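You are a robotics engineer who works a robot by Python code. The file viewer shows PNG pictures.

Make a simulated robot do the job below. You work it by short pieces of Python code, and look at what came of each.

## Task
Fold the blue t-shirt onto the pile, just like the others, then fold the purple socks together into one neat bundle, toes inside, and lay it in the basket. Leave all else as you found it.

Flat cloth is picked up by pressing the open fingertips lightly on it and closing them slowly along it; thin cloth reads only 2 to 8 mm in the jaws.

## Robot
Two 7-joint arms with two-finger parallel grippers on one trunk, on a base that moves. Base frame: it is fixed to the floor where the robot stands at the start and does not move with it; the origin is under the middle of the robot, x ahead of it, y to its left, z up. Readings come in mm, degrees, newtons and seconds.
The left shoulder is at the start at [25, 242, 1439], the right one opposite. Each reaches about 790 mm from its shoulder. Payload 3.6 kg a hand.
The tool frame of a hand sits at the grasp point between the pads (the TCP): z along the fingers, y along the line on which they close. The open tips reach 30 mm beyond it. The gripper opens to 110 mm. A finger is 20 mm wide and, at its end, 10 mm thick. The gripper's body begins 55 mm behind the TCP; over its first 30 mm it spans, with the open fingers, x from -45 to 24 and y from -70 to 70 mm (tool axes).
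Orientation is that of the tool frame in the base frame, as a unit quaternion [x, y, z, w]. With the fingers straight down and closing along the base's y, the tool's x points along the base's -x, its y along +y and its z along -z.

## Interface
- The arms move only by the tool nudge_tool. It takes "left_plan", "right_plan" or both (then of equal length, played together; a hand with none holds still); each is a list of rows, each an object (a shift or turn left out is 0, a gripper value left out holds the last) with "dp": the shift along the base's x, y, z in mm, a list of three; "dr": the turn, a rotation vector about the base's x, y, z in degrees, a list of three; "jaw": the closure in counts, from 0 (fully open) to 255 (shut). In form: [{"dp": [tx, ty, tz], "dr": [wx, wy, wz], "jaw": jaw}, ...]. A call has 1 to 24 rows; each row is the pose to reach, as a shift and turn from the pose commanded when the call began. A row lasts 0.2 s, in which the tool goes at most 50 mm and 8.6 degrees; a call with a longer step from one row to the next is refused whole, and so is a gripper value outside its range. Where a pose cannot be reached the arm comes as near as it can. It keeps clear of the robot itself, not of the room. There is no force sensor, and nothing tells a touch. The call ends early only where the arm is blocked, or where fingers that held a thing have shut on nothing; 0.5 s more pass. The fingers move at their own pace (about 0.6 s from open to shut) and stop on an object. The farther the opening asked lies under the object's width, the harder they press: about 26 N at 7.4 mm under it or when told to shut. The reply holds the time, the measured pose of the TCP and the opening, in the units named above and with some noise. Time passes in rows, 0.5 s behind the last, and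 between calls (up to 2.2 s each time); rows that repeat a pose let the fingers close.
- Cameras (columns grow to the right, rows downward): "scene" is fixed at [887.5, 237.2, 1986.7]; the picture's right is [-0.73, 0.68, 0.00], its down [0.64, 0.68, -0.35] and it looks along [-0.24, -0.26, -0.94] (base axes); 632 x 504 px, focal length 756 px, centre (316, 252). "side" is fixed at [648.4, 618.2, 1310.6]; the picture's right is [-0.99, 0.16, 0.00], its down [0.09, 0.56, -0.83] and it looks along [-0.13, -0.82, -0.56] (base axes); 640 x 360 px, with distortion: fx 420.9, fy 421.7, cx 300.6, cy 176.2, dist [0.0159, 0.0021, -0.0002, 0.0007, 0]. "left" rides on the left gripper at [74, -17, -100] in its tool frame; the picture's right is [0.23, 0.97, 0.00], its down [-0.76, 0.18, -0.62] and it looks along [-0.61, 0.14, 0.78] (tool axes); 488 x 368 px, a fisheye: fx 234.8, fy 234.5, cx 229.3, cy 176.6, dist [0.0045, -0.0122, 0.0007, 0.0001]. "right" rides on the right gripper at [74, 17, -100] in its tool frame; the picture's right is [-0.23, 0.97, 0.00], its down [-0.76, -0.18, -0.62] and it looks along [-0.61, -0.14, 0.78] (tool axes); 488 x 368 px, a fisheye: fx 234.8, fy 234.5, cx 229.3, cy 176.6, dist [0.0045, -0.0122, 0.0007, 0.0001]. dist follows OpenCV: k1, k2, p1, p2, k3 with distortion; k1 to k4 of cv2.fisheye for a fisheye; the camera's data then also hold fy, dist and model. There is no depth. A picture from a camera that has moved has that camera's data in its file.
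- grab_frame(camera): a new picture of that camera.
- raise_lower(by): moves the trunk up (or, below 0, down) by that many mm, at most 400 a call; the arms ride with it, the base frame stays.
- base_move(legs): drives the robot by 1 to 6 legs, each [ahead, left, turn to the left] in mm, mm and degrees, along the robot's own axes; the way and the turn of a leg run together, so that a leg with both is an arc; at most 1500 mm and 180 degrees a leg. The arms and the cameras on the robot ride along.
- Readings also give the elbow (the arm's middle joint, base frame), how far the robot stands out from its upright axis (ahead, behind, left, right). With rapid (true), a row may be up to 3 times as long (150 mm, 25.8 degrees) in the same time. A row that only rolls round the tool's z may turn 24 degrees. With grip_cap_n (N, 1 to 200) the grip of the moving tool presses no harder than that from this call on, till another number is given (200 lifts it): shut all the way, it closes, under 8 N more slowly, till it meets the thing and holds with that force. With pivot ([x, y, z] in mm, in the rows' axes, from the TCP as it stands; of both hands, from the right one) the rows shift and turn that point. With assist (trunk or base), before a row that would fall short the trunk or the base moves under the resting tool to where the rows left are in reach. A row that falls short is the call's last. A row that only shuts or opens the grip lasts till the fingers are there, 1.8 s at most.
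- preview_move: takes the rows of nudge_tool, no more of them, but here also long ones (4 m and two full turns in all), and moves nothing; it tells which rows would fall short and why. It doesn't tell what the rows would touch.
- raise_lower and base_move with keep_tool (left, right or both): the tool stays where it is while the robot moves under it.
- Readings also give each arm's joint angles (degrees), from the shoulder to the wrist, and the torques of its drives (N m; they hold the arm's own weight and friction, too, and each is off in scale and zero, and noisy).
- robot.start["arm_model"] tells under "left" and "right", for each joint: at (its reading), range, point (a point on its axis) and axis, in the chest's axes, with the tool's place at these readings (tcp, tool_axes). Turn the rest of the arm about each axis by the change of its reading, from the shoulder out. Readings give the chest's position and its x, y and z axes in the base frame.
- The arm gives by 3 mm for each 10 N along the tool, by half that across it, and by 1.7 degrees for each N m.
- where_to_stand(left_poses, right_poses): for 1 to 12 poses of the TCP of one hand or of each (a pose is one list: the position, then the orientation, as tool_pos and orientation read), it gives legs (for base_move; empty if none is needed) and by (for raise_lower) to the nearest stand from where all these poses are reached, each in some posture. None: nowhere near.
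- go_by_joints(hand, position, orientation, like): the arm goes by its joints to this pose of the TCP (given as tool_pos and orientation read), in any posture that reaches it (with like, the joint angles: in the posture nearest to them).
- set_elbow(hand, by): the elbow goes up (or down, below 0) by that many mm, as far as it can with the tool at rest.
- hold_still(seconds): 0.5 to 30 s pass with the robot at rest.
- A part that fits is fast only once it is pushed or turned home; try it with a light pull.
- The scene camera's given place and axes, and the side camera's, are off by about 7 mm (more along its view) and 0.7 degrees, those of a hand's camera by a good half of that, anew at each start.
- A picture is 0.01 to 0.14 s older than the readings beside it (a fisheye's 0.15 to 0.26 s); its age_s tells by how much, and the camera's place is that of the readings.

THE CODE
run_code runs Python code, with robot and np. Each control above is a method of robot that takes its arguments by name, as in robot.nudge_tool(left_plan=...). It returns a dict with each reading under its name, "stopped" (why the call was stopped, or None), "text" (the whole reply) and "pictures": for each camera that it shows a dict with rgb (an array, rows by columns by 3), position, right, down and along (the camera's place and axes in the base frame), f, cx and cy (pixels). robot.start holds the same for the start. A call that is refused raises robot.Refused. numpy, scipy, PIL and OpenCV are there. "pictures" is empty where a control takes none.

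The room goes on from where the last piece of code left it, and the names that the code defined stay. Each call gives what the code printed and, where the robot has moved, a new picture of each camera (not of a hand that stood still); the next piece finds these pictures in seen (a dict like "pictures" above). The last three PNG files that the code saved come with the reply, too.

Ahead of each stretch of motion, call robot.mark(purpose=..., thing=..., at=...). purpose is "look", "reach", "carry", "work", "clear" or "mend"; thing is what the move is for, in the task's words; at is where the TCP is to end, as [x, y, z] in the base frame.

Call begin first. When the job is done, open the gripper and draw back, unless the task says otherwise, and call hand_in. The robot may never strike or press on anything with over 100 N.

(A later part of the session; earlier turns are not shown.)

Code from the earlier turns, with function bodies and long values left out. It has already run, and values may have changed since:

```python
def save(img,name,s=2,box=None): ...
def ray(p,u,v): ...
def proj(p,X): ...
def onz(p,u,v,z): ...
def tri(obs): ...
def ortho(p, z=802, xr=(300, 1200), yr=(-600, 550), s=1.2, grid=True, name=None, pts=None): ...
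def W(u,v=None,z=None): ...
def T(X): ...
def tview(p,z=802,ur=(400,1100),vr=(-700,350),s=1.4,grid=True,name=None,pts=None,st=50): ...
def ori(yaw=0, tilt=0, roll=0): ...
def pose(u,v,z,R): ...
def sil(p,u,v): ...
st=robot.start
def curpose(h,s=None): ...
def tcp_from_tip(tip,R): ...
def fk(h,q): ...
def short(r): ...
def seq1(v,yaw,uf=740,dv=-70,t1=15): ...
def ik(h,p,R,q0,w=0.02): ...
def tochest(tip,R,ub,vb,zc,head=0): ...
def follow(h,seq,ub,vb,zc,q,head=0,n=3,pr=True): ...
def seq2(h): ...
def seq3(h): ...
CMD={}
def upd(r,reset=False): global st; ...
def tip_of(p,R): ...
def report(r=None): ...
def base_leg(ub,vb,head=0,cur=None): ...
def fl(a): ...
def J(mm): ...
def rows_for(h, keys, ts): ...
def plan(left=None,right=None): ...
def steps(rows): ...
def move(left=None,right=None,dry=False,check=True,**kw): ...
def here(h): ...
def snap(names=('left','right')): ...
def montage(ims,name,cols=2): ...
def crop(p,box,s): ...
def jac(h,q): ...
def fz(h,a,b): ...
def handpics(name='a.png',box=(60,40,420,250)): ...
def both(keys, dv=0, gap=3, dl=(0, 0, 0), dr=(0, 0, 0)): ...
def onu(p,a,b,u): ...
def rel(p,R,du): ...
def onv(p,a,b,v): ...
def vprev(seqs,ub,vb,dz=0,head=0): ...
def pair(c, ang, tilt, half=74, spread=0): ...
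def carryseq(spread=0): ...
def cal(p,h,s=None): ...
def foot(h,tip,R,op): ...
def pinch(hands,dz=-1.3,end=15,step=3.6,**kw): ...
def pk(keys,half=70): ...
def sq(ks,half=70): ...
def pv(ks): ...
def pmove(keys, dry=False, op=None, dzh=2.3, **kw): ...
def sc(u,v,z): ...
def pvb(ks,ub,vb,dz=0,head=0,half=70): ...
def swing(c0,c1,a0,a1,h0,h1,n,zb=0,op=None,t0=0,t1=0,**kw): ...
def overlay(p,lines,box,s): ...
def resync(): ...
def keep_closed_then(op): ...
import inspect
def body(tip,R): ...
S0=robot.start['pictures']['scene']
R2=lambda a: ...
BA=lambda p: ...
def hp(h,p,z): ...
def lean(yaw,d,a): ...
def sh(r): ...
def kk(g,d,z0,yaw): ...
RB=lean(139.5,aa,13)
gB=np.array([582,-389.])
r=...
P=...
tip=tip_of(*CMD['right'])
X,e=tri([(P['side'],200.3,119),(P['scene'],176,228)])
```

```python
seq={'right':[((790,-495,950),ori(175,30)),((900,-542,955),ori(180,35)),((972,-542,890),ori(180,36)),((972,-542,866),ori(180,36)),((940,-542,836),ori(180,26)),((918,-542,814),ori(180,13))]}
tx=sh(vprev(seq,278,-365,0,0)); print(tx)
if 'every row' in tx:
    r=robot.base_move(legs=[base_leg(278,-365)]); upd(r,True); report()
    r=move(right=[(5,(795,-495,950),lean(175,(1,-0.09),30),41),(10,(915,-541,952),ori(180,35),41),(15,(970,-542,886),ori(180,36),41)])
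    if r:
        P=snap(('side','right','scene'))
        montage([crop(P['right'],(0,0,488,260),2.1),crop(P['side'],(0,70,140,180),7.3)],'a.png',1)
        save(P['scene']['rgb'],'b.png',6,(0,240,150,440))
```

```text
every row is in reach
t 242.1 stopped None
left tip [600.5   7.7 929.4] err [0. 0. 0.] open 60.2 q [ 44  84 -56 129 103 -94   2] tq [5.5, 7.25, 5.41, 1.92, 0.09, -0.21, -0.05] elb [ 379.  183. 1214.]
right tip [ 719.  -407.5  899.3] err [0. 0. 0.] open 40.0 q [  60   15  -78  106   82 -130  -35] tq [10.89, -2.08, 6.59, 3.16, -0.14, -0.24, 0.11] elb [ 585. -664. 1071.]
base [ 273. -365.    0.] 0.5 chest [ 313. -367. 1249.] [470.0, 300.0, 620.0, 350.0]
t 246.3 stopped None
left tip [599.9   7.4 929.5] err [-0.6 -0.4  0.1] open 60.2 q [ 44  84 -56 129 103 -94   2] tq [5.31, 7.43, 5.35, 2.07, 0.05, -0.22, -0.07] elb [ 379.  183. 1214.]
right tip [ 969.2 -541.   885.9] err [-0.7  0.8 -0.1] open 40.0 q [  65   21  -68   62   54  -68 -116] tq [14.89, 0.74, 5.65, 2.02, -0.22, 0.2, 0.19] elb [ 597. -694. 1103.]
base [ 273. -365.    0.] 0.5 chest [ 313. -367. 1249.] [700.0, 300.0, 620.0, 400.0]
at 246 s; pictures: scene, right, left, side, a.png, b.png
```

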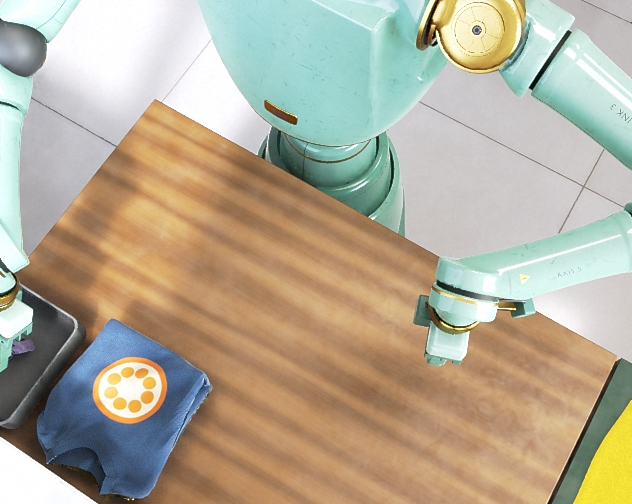

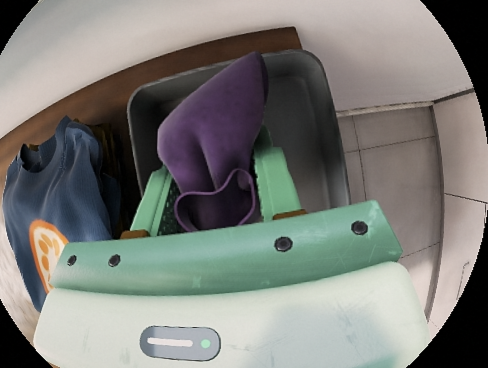

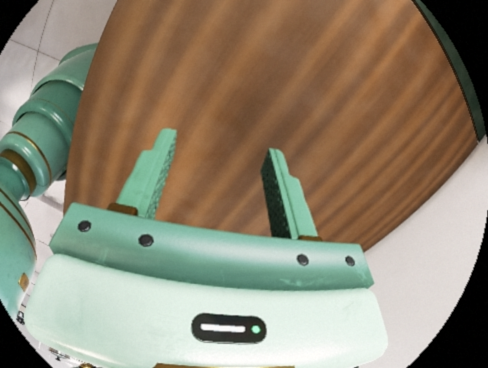

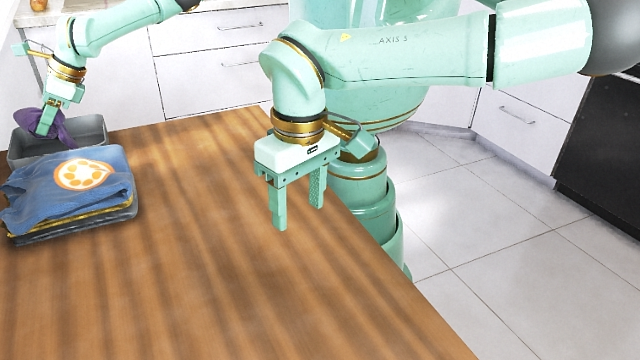

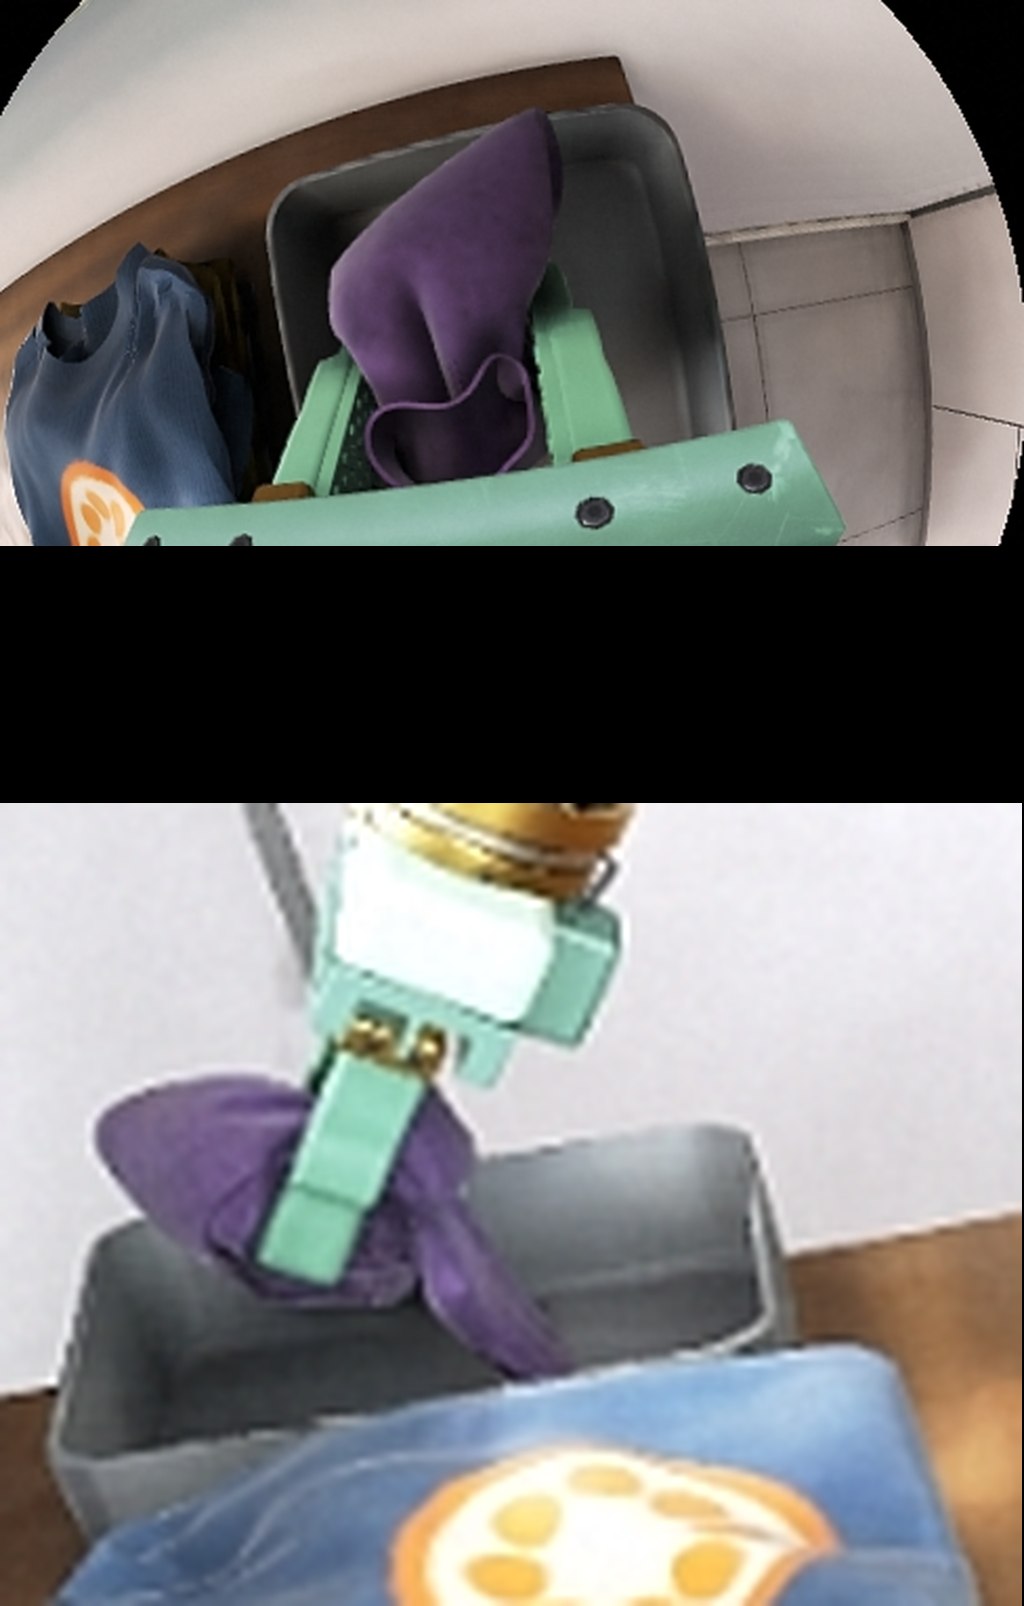

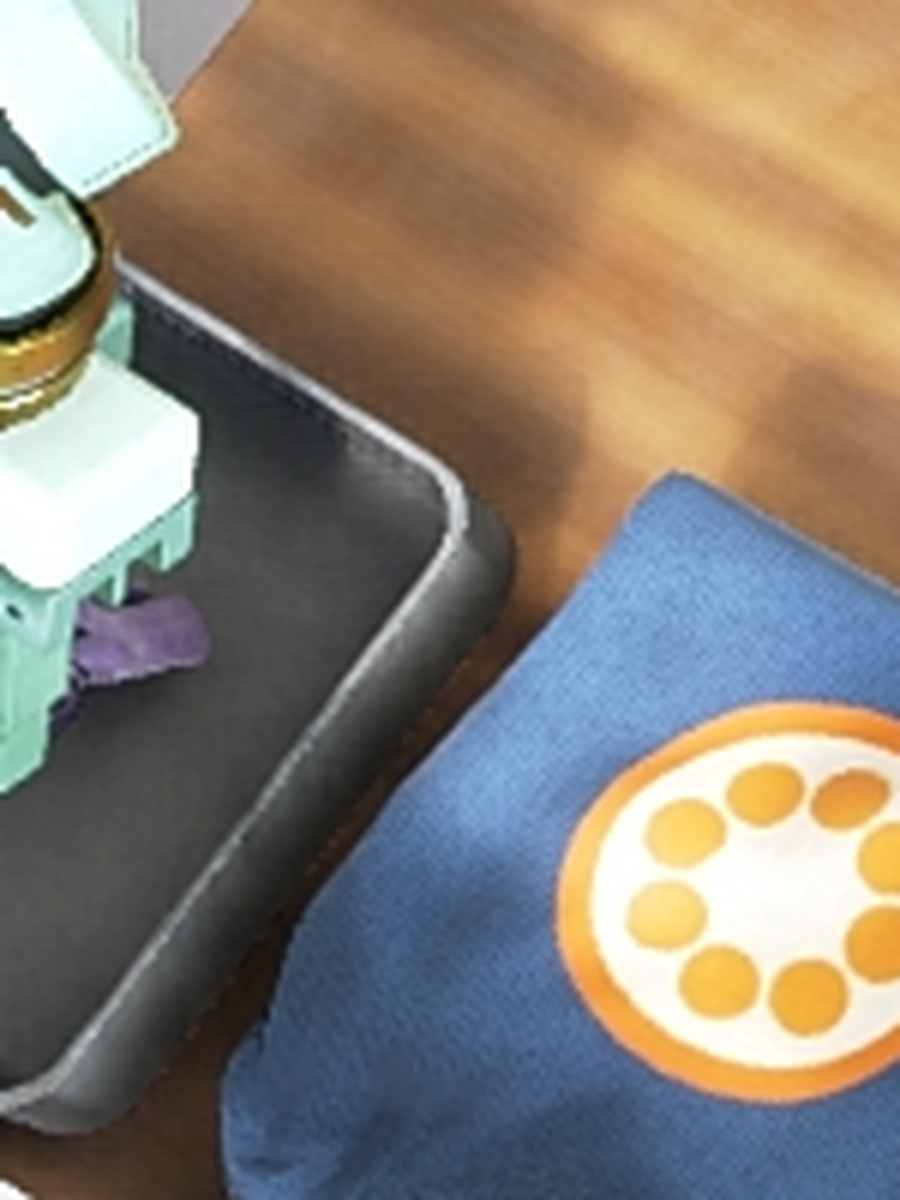

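```python
tip=tip_of(*CMD['right']); Rn=CMD['right'][1]
for nm,px,v in (('box corner',(78.8,103.2),-525),('prong',(67.1,108.6),-480),('finger',(40.5,135),-521)):
    X=onv(P['side'],px[0],px[1],v)+[5,10,4]; print(nm,X,Rn.inv().apply(W(*(X-tip))).round())
print('tail end',onz(P['scene'],33,347,826))
a=tview(cal(P['right'],'right'),871,(820,1080),(-660,-420),3.4,st=20,name='a.png')
for tp,tl in (((970,-542,866),41),((962,-542,858),40),((945,-542,848),35),((930,-542,833),25),((918,-542,815),13)):
    R=ori(180,tl); print(tp,tl,[ (np.array(tp)+T(R.apply(q)))[[0,2]].round().tolist() for q in ([-45,0,-85],[-72,0,-100],[90,0,-130])])
```

```text
box corner [ 878. -515.  937.] [-44. -27. -95.]
prong [ 897. -470.  948.] [-23. -72. -93.]
finger [ 966. -511.  883.] [ -5. -31.   0.]
tail end [1020.97376213 -269.50665428  826.        ]
(970, -542, 866) 41 [[880.0, 901.0], [850.0, 894.0], [953.0, 1023.0]]
(962, -542, 858) 40 [[873.0, 894.0], [843.0, 888.0], [947.0, 1015.0]]
(945, -542, 848) 35 [[859.0, 892.0], [829.0, 889.0], [944.0, 1006.0]]
(930, -542, 833) 25 [[853.0, 891.0], [822.0, 893.0], [957.0, 989.0]]
(918, -542, 815) 13 [[855.0, 888.0], [825.0, 896.0], [976.0, 962.0]]
at 246 s; pictures: a.png
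```

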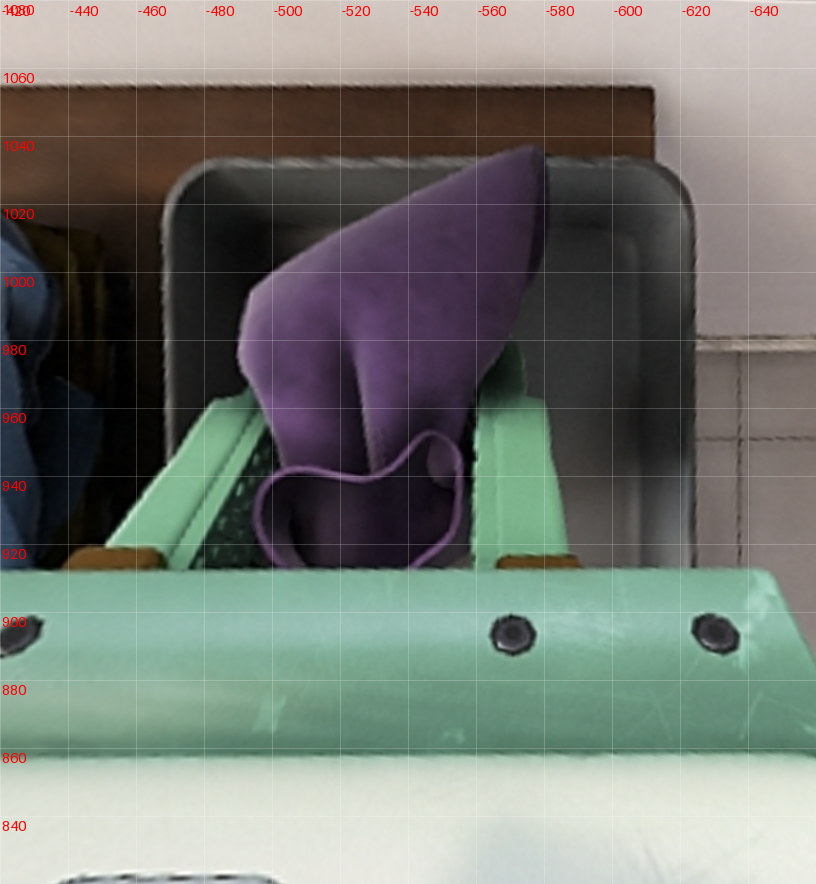

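```python
r=move(right=[(4,(975,-542,871),ori(180,44),41),(7,(954,-542,862),ori(180,43),41),(11,(934,-542,843),ori(180,33),41)])
if r:
    P=snap(('side','right','scene'))
    montage([crop(P['right'],(0,0,488,260),2.1),crop(P['side'],(0,85,140,180),7.3)],'a.png',1)
    save(P['scene']['rgb'],'b.png',6,(0,260,150,440))
```

```text
t 249.0 stopped None
left tip [599.9   7.2 929.6] err [-0.7 -0.5  0.2] open 60.2 q [ 44  84 -56 129 103 -94   2] tq [5.25, 7.49, 5.5, 2.11, 0.03, -0.19, -0.03] elb [ 379.  183. 1214.]
right tip [ 932.9 -541.3  843. ] err [-1.2  0.7 -0.1] open 40.0 q [  60   23  -69   67   52  -68 -112] tq [13.51, 0.64, 6.44, 2.52, -0.24, 0.3, 0.09] elb [ 580. -706. 1082.]
base [ 273. -365.    0.] 0.5 chest [ 313. -367. 1249.] [660.0, 300.0, 620.0, 410.0]
at 249 s; pictures: scene, right, side, a.png, b.png
```

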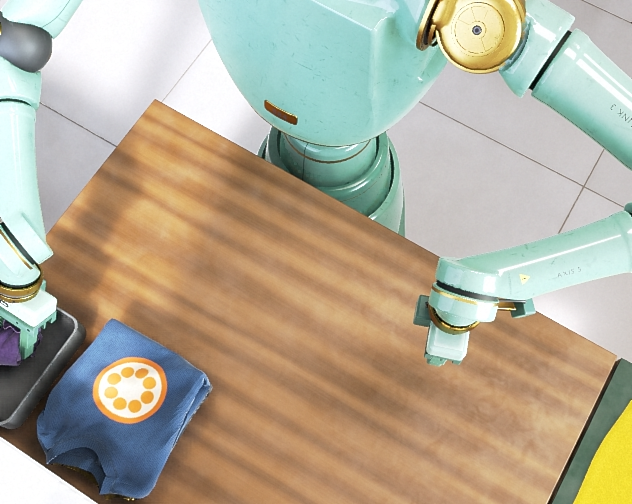

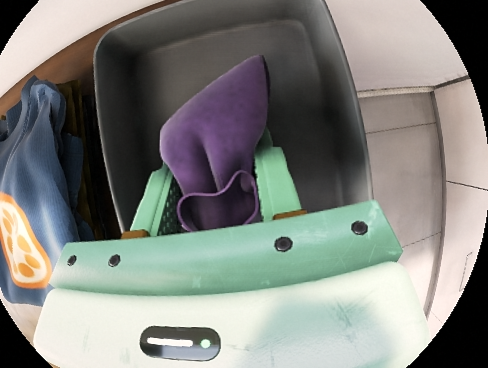

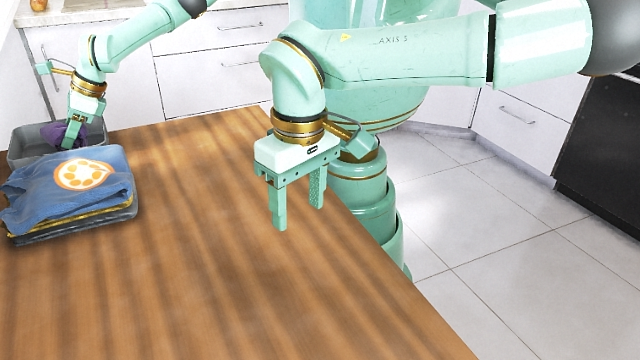

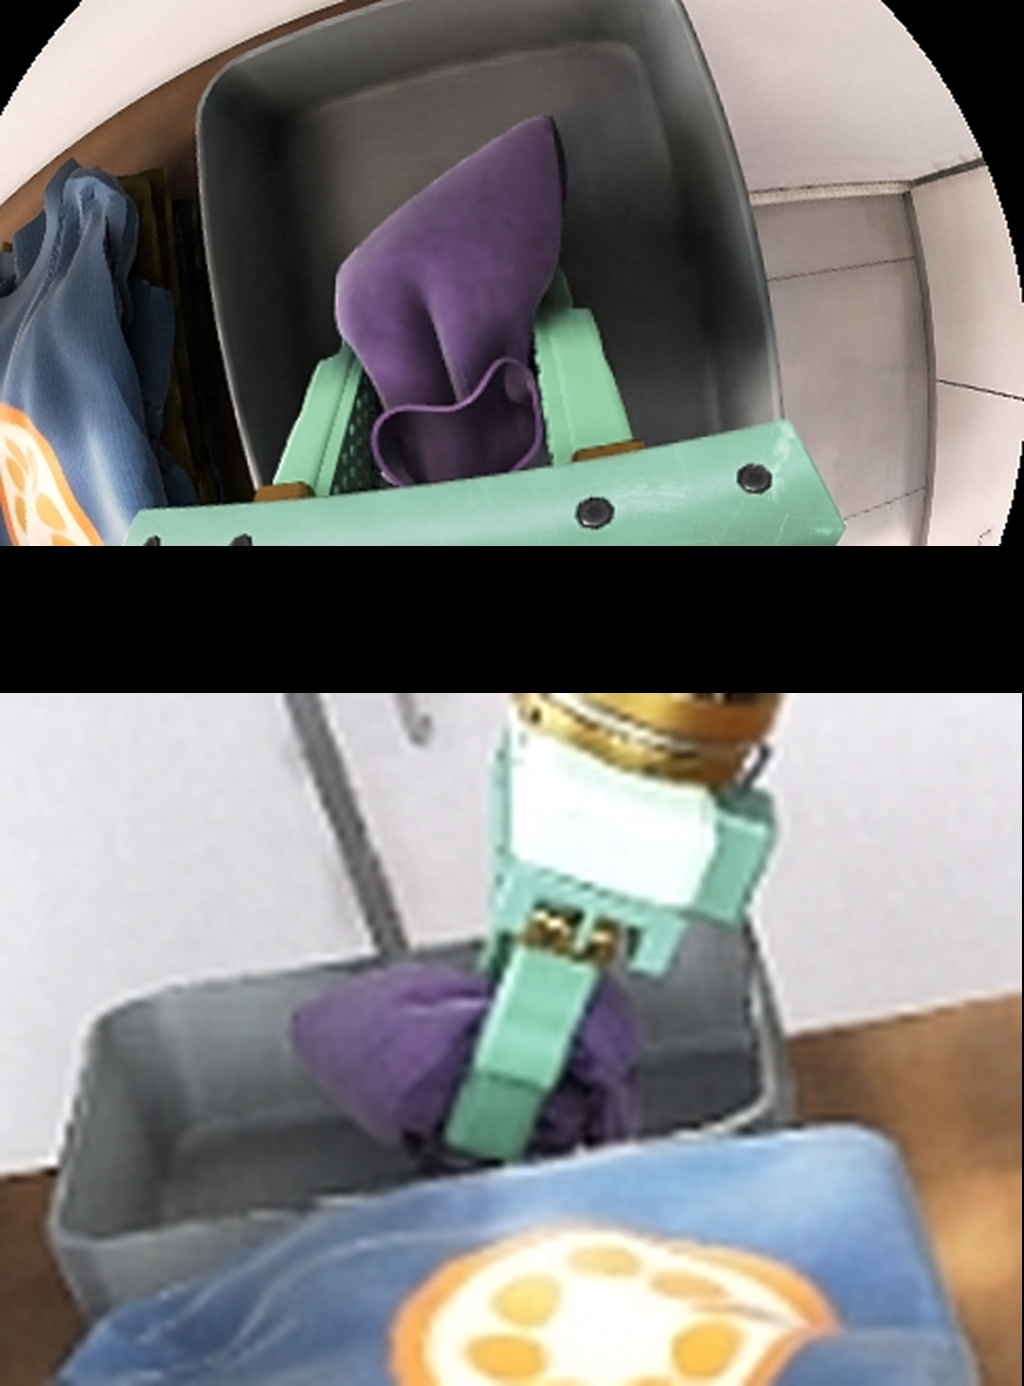

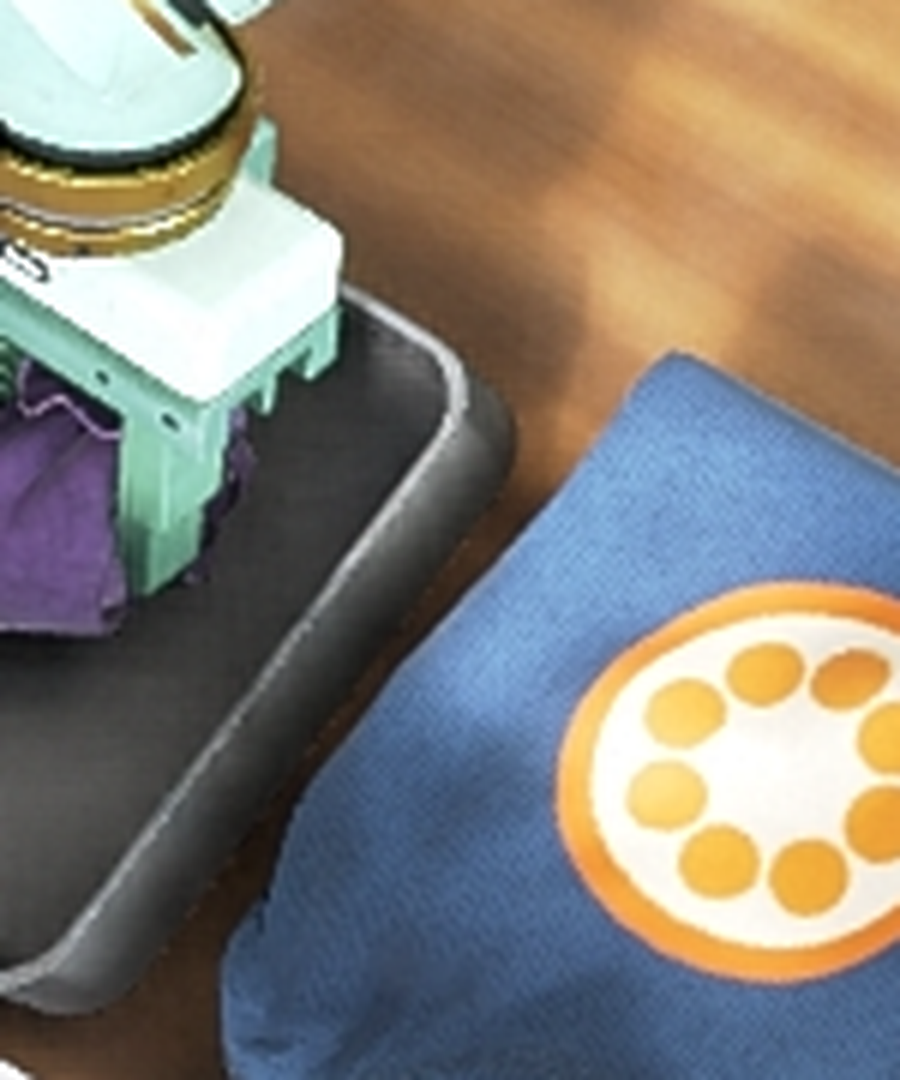

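```python
s0=dict(st)
r=move(right=[(3,(923,-542,830),ori(180,23),41),(7,(917,-542,817),ori(180,12),41)])
if r:
    print(fz('right',s0,st))
    P=snap(('side','right','scene'))
    montage([crop(P['right'],(0,0,488,260),2.1),crop(P['side'],(0,85,140,180),7.3)],'a.png',1)
    save(P['scene']['rgb'],'b.png',6,(0,260,150,440))
```

```text
t 250.8 stopped None
left tip [600.    7.5 929.4] err [-0.5 -0.3  0. ] open 60.2 q [ 44  84 -56 129 103 -94   2] tq [5.25, 7.74, 5.49, 1.95, 0.02, -0.14, -0.1] elb [ 379.  183. 1214.]
right tip [ 916.4 -540.8  817.2] err [-0.5  1.1  0.3] open 40.3 q [  66   11  -66   40   75  -81 -129] tq [15.55, -0.38, 4.16, 2.36, 0.09, 0.04, 0.17] elb [ 609. -642. 1104.]
base [ 273. -365.    0.] 0.5 chest [ 313. -367. 1249.] [710.0, 300.0, 620.0, 350.0]
-1.9
at 251 s; pictures: scene, right, side, a.png, b.png
```

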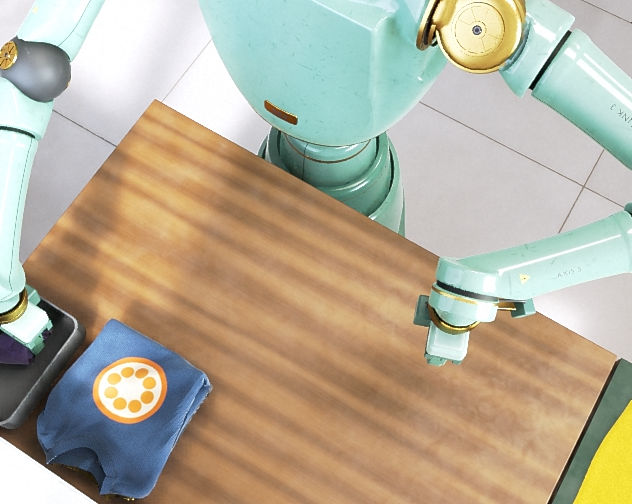

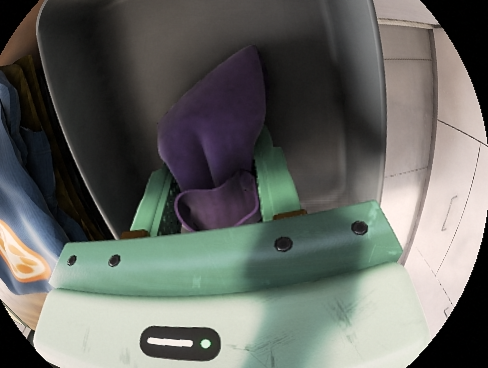

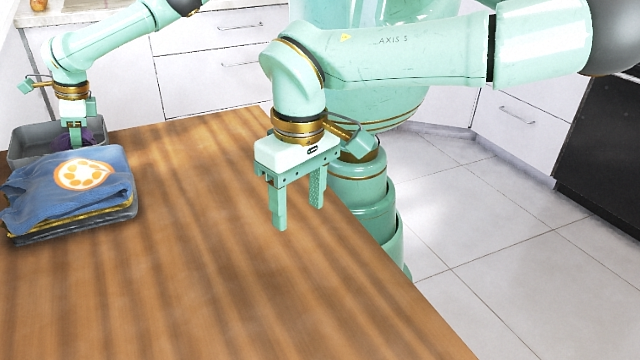

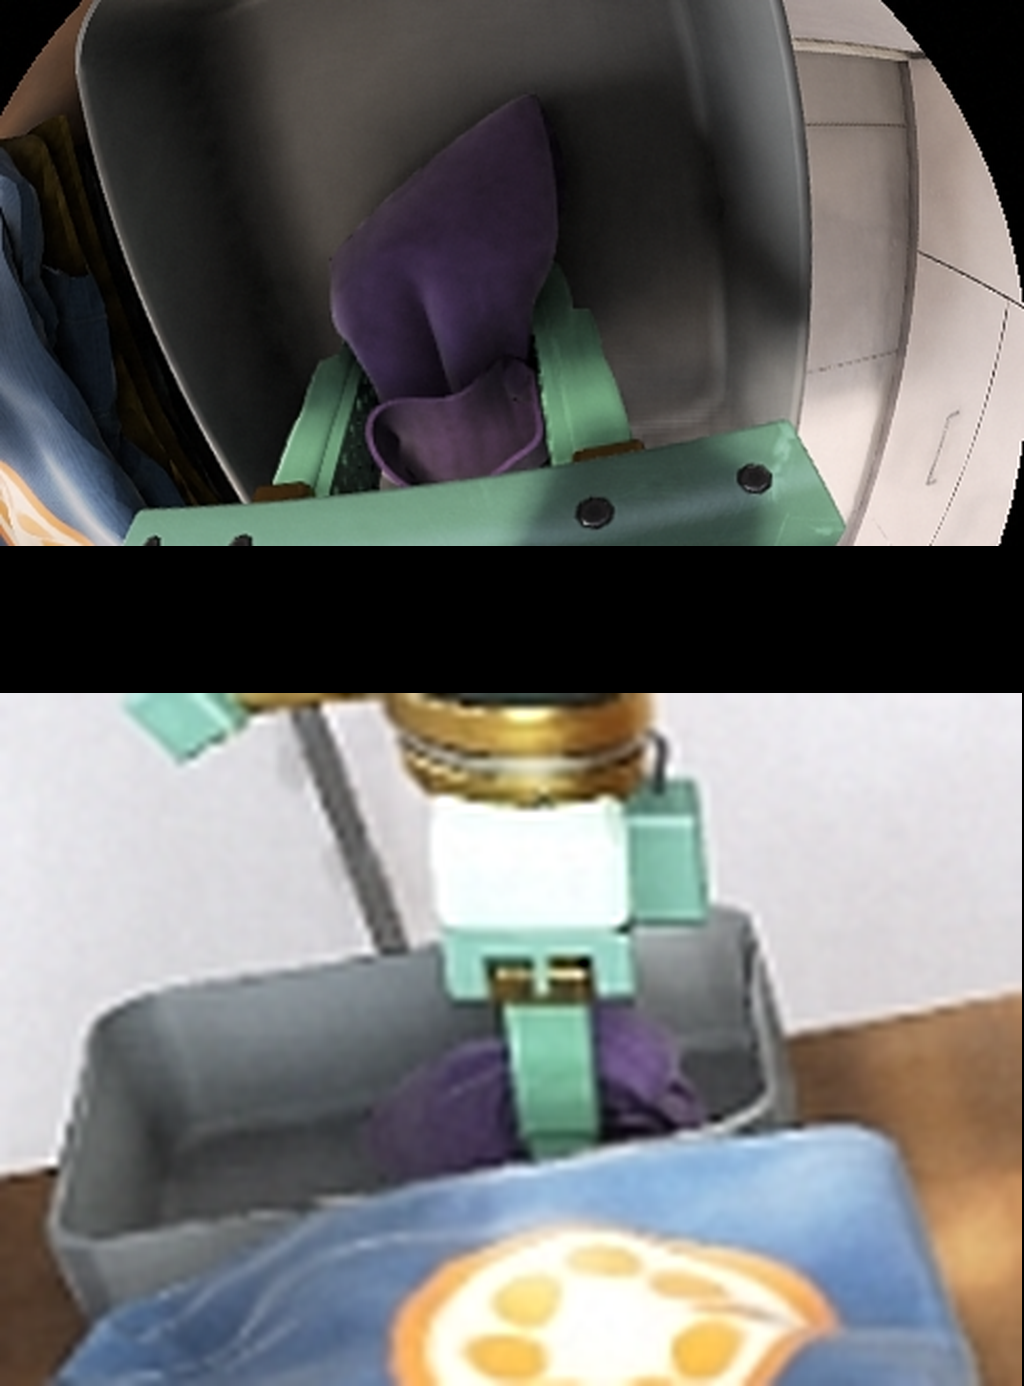

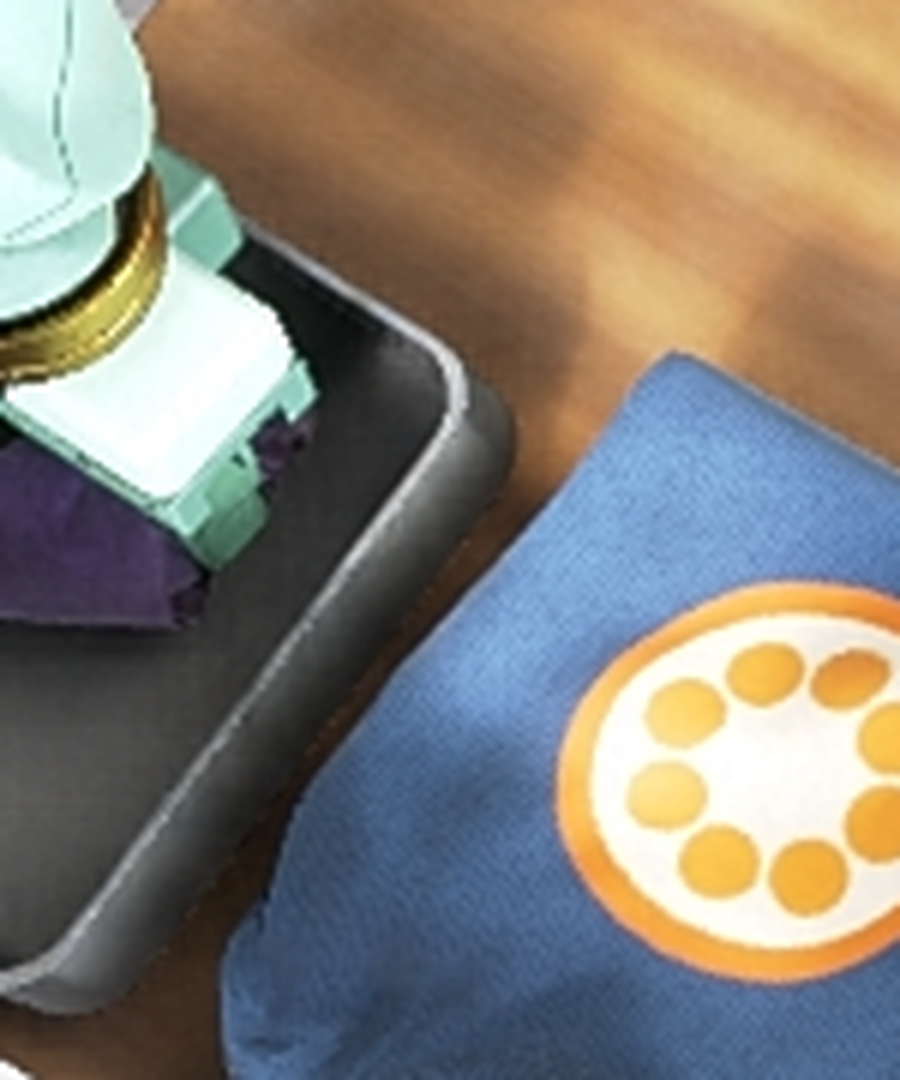

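```python
robot.mark(purpose='clear',thing='bundle of purple socks',at=fl(tcp_from_tip((880,-542,930),ori(175,14))))
r=move(right=[(2,(917,-542,815),ori(180,12),58),(4,(917,-542,817),ori(180,12),86),(5,(916,-542,822),ori(180,12),86),(9,(905,-542,895),ori(180,13),86),(12,(880,-542,930),ori(175,14),86)])
if r:
    P=snap(('side','right','scene'))
    montage([crop(P['right'],(60,20,400,260),3),crop(P['side'],(0,85,140,180),7.3)],'a.png',1)
    save(P['scene']['rgb'],'b.png',6,(0,260,150,440))
```

```text
t 253.7 stopped None
left tip [599.9   7.3 929.5] err [-0.6 -0.4  0.1] open 60.2 q [ 44  84 -56 129 103 -94   2] tq [5.53, 7.38, 5.29, 2.24, 0.04, -0.22, -0.01] elb [ 379.  183. 1214.]
right tip [ 879.5 -541.8  930.6] err [-0.6  0.3  0.6] open 86.2 q [  68   26  -64   76   86 -104  -99] tq [14.49, 0.58, 7.18, 2.75, 0.03, 0.1, 0.14] elb [ 598. -720. 1124.]
base [ 273. -365.    0.] 0.5 chest [ 313. -367. 1249.] [660.0, 300.0, 620.0, 430.0]
at 254 s; pictures: scene, right, side, a.png, b.png
```

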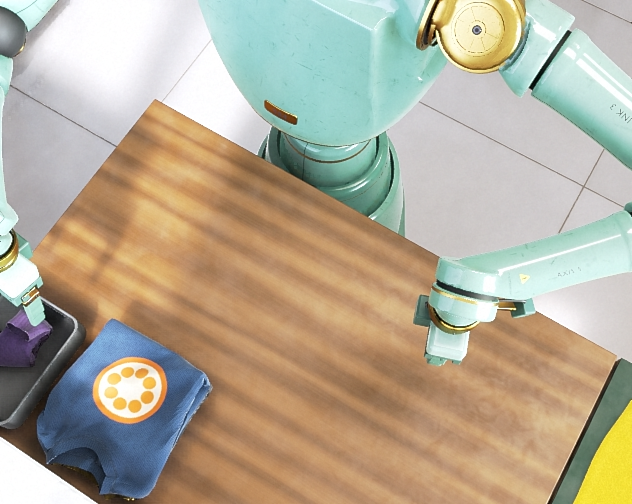

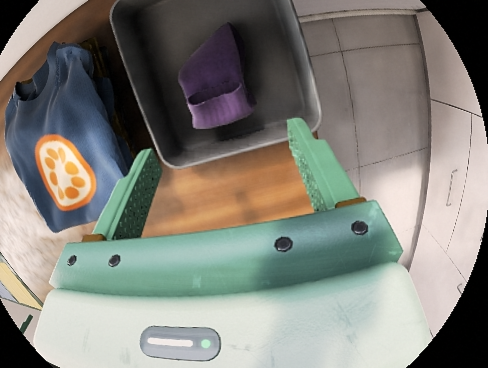

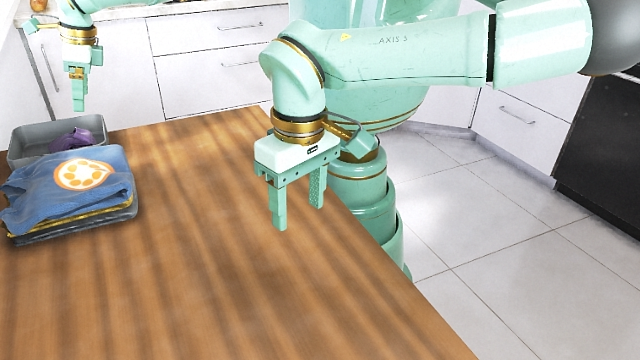

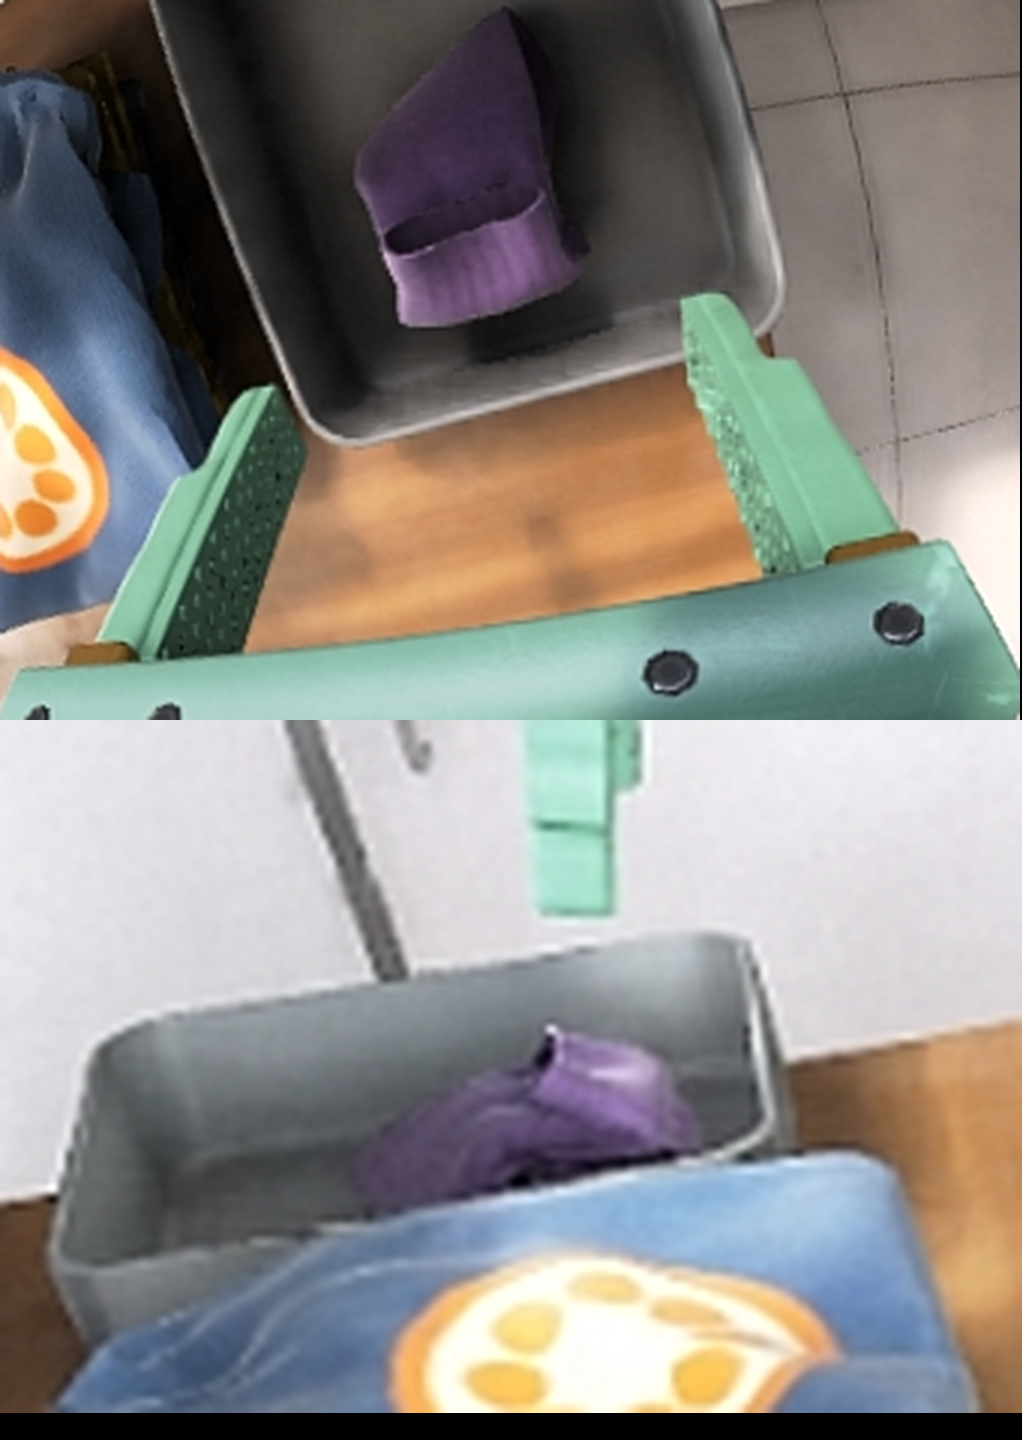

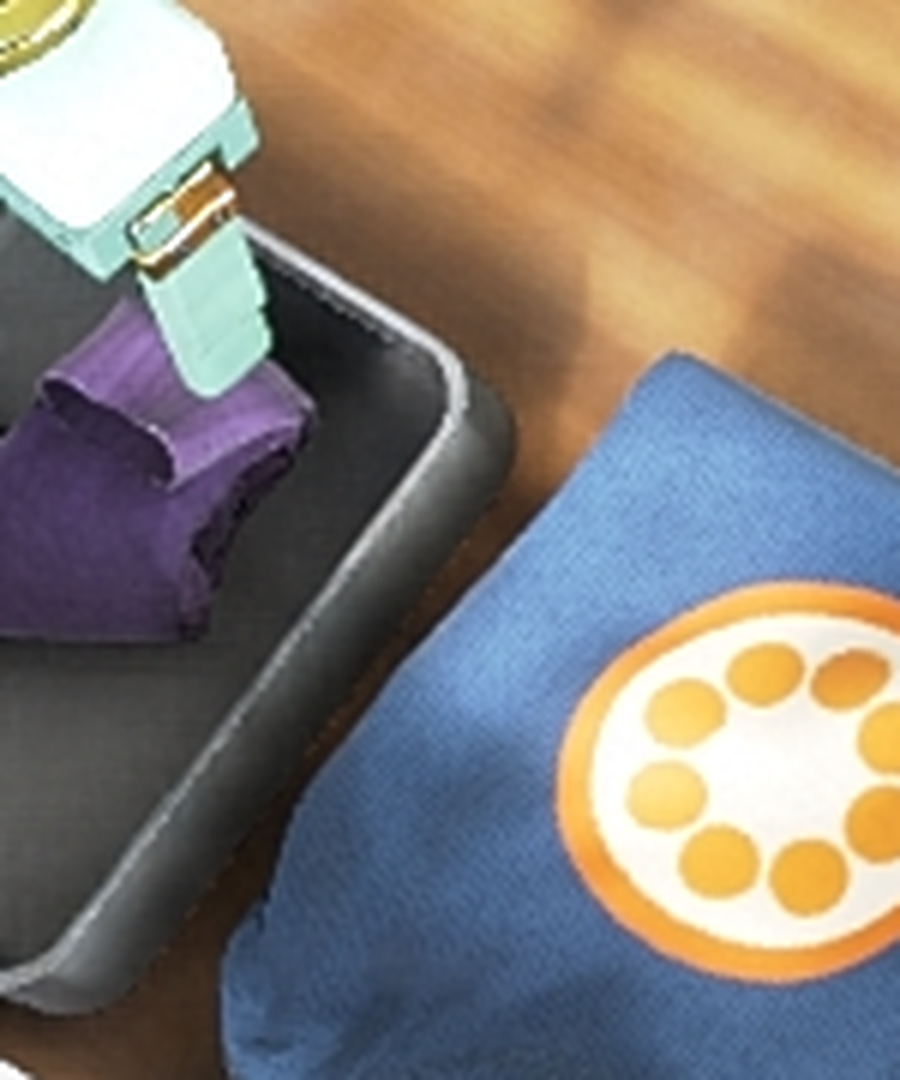

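```python
b=tview(cal(P['right'],'right'),830,(830,1050),(-640,-420),4,st=20)
robot.mark(purpose='clear',thing='basket and pile',at=fl(tcp_from_tip((680,-570,955),ori(150,5))))
r=move(right=[(9,(680,-570,955),ori(150,5),100)])
P=snap(('side','right','scene'))
a=tview(P['scene'],830,(830,1050),(-640,-420),4,st=20)
montage([a,b],'a.png',2)
montage([tview(S0,831,(780,1060),(-660,-200),2.1,st=20),tview(P['scene'],845,(780,1060),(-660,-200),2.1,st=20)],'b.png',2)
montage([crop(S0,(0,0,632,504),1.5),crop(P['scene'],(0,0,632,504),1.5)],'c.png',2)
```

```text
t 256.0 stopped None
left tip [600.    7.3 929.5] err [-0.5 -0.5  0.1] open 60.2 q [ 44  84 -56 129 103 -94   2] tq [5.43, 7.38, 5.46, 1.97, 0.03, -0.19, -0.05] elb [ 379.  183. 1214.]
right tip [ 679.  -568.7  955.1] err [-0.9  1.5  0.1] open 101.1 q [  69   50  -74  123  107 -115  -42] tq [10.1, 1.98, 6.68, 1.27, 0.17, -0.05, 0.07] elb [ 535. -829. 1155.]
base [ 273. -365.    0.] 0.5 chest [ 313. -367. 1249.] [470.0, 300.0, 620.0, 530.0]
at 256 s; pictures: scene, right, side, a.png, b.png, c.png
```

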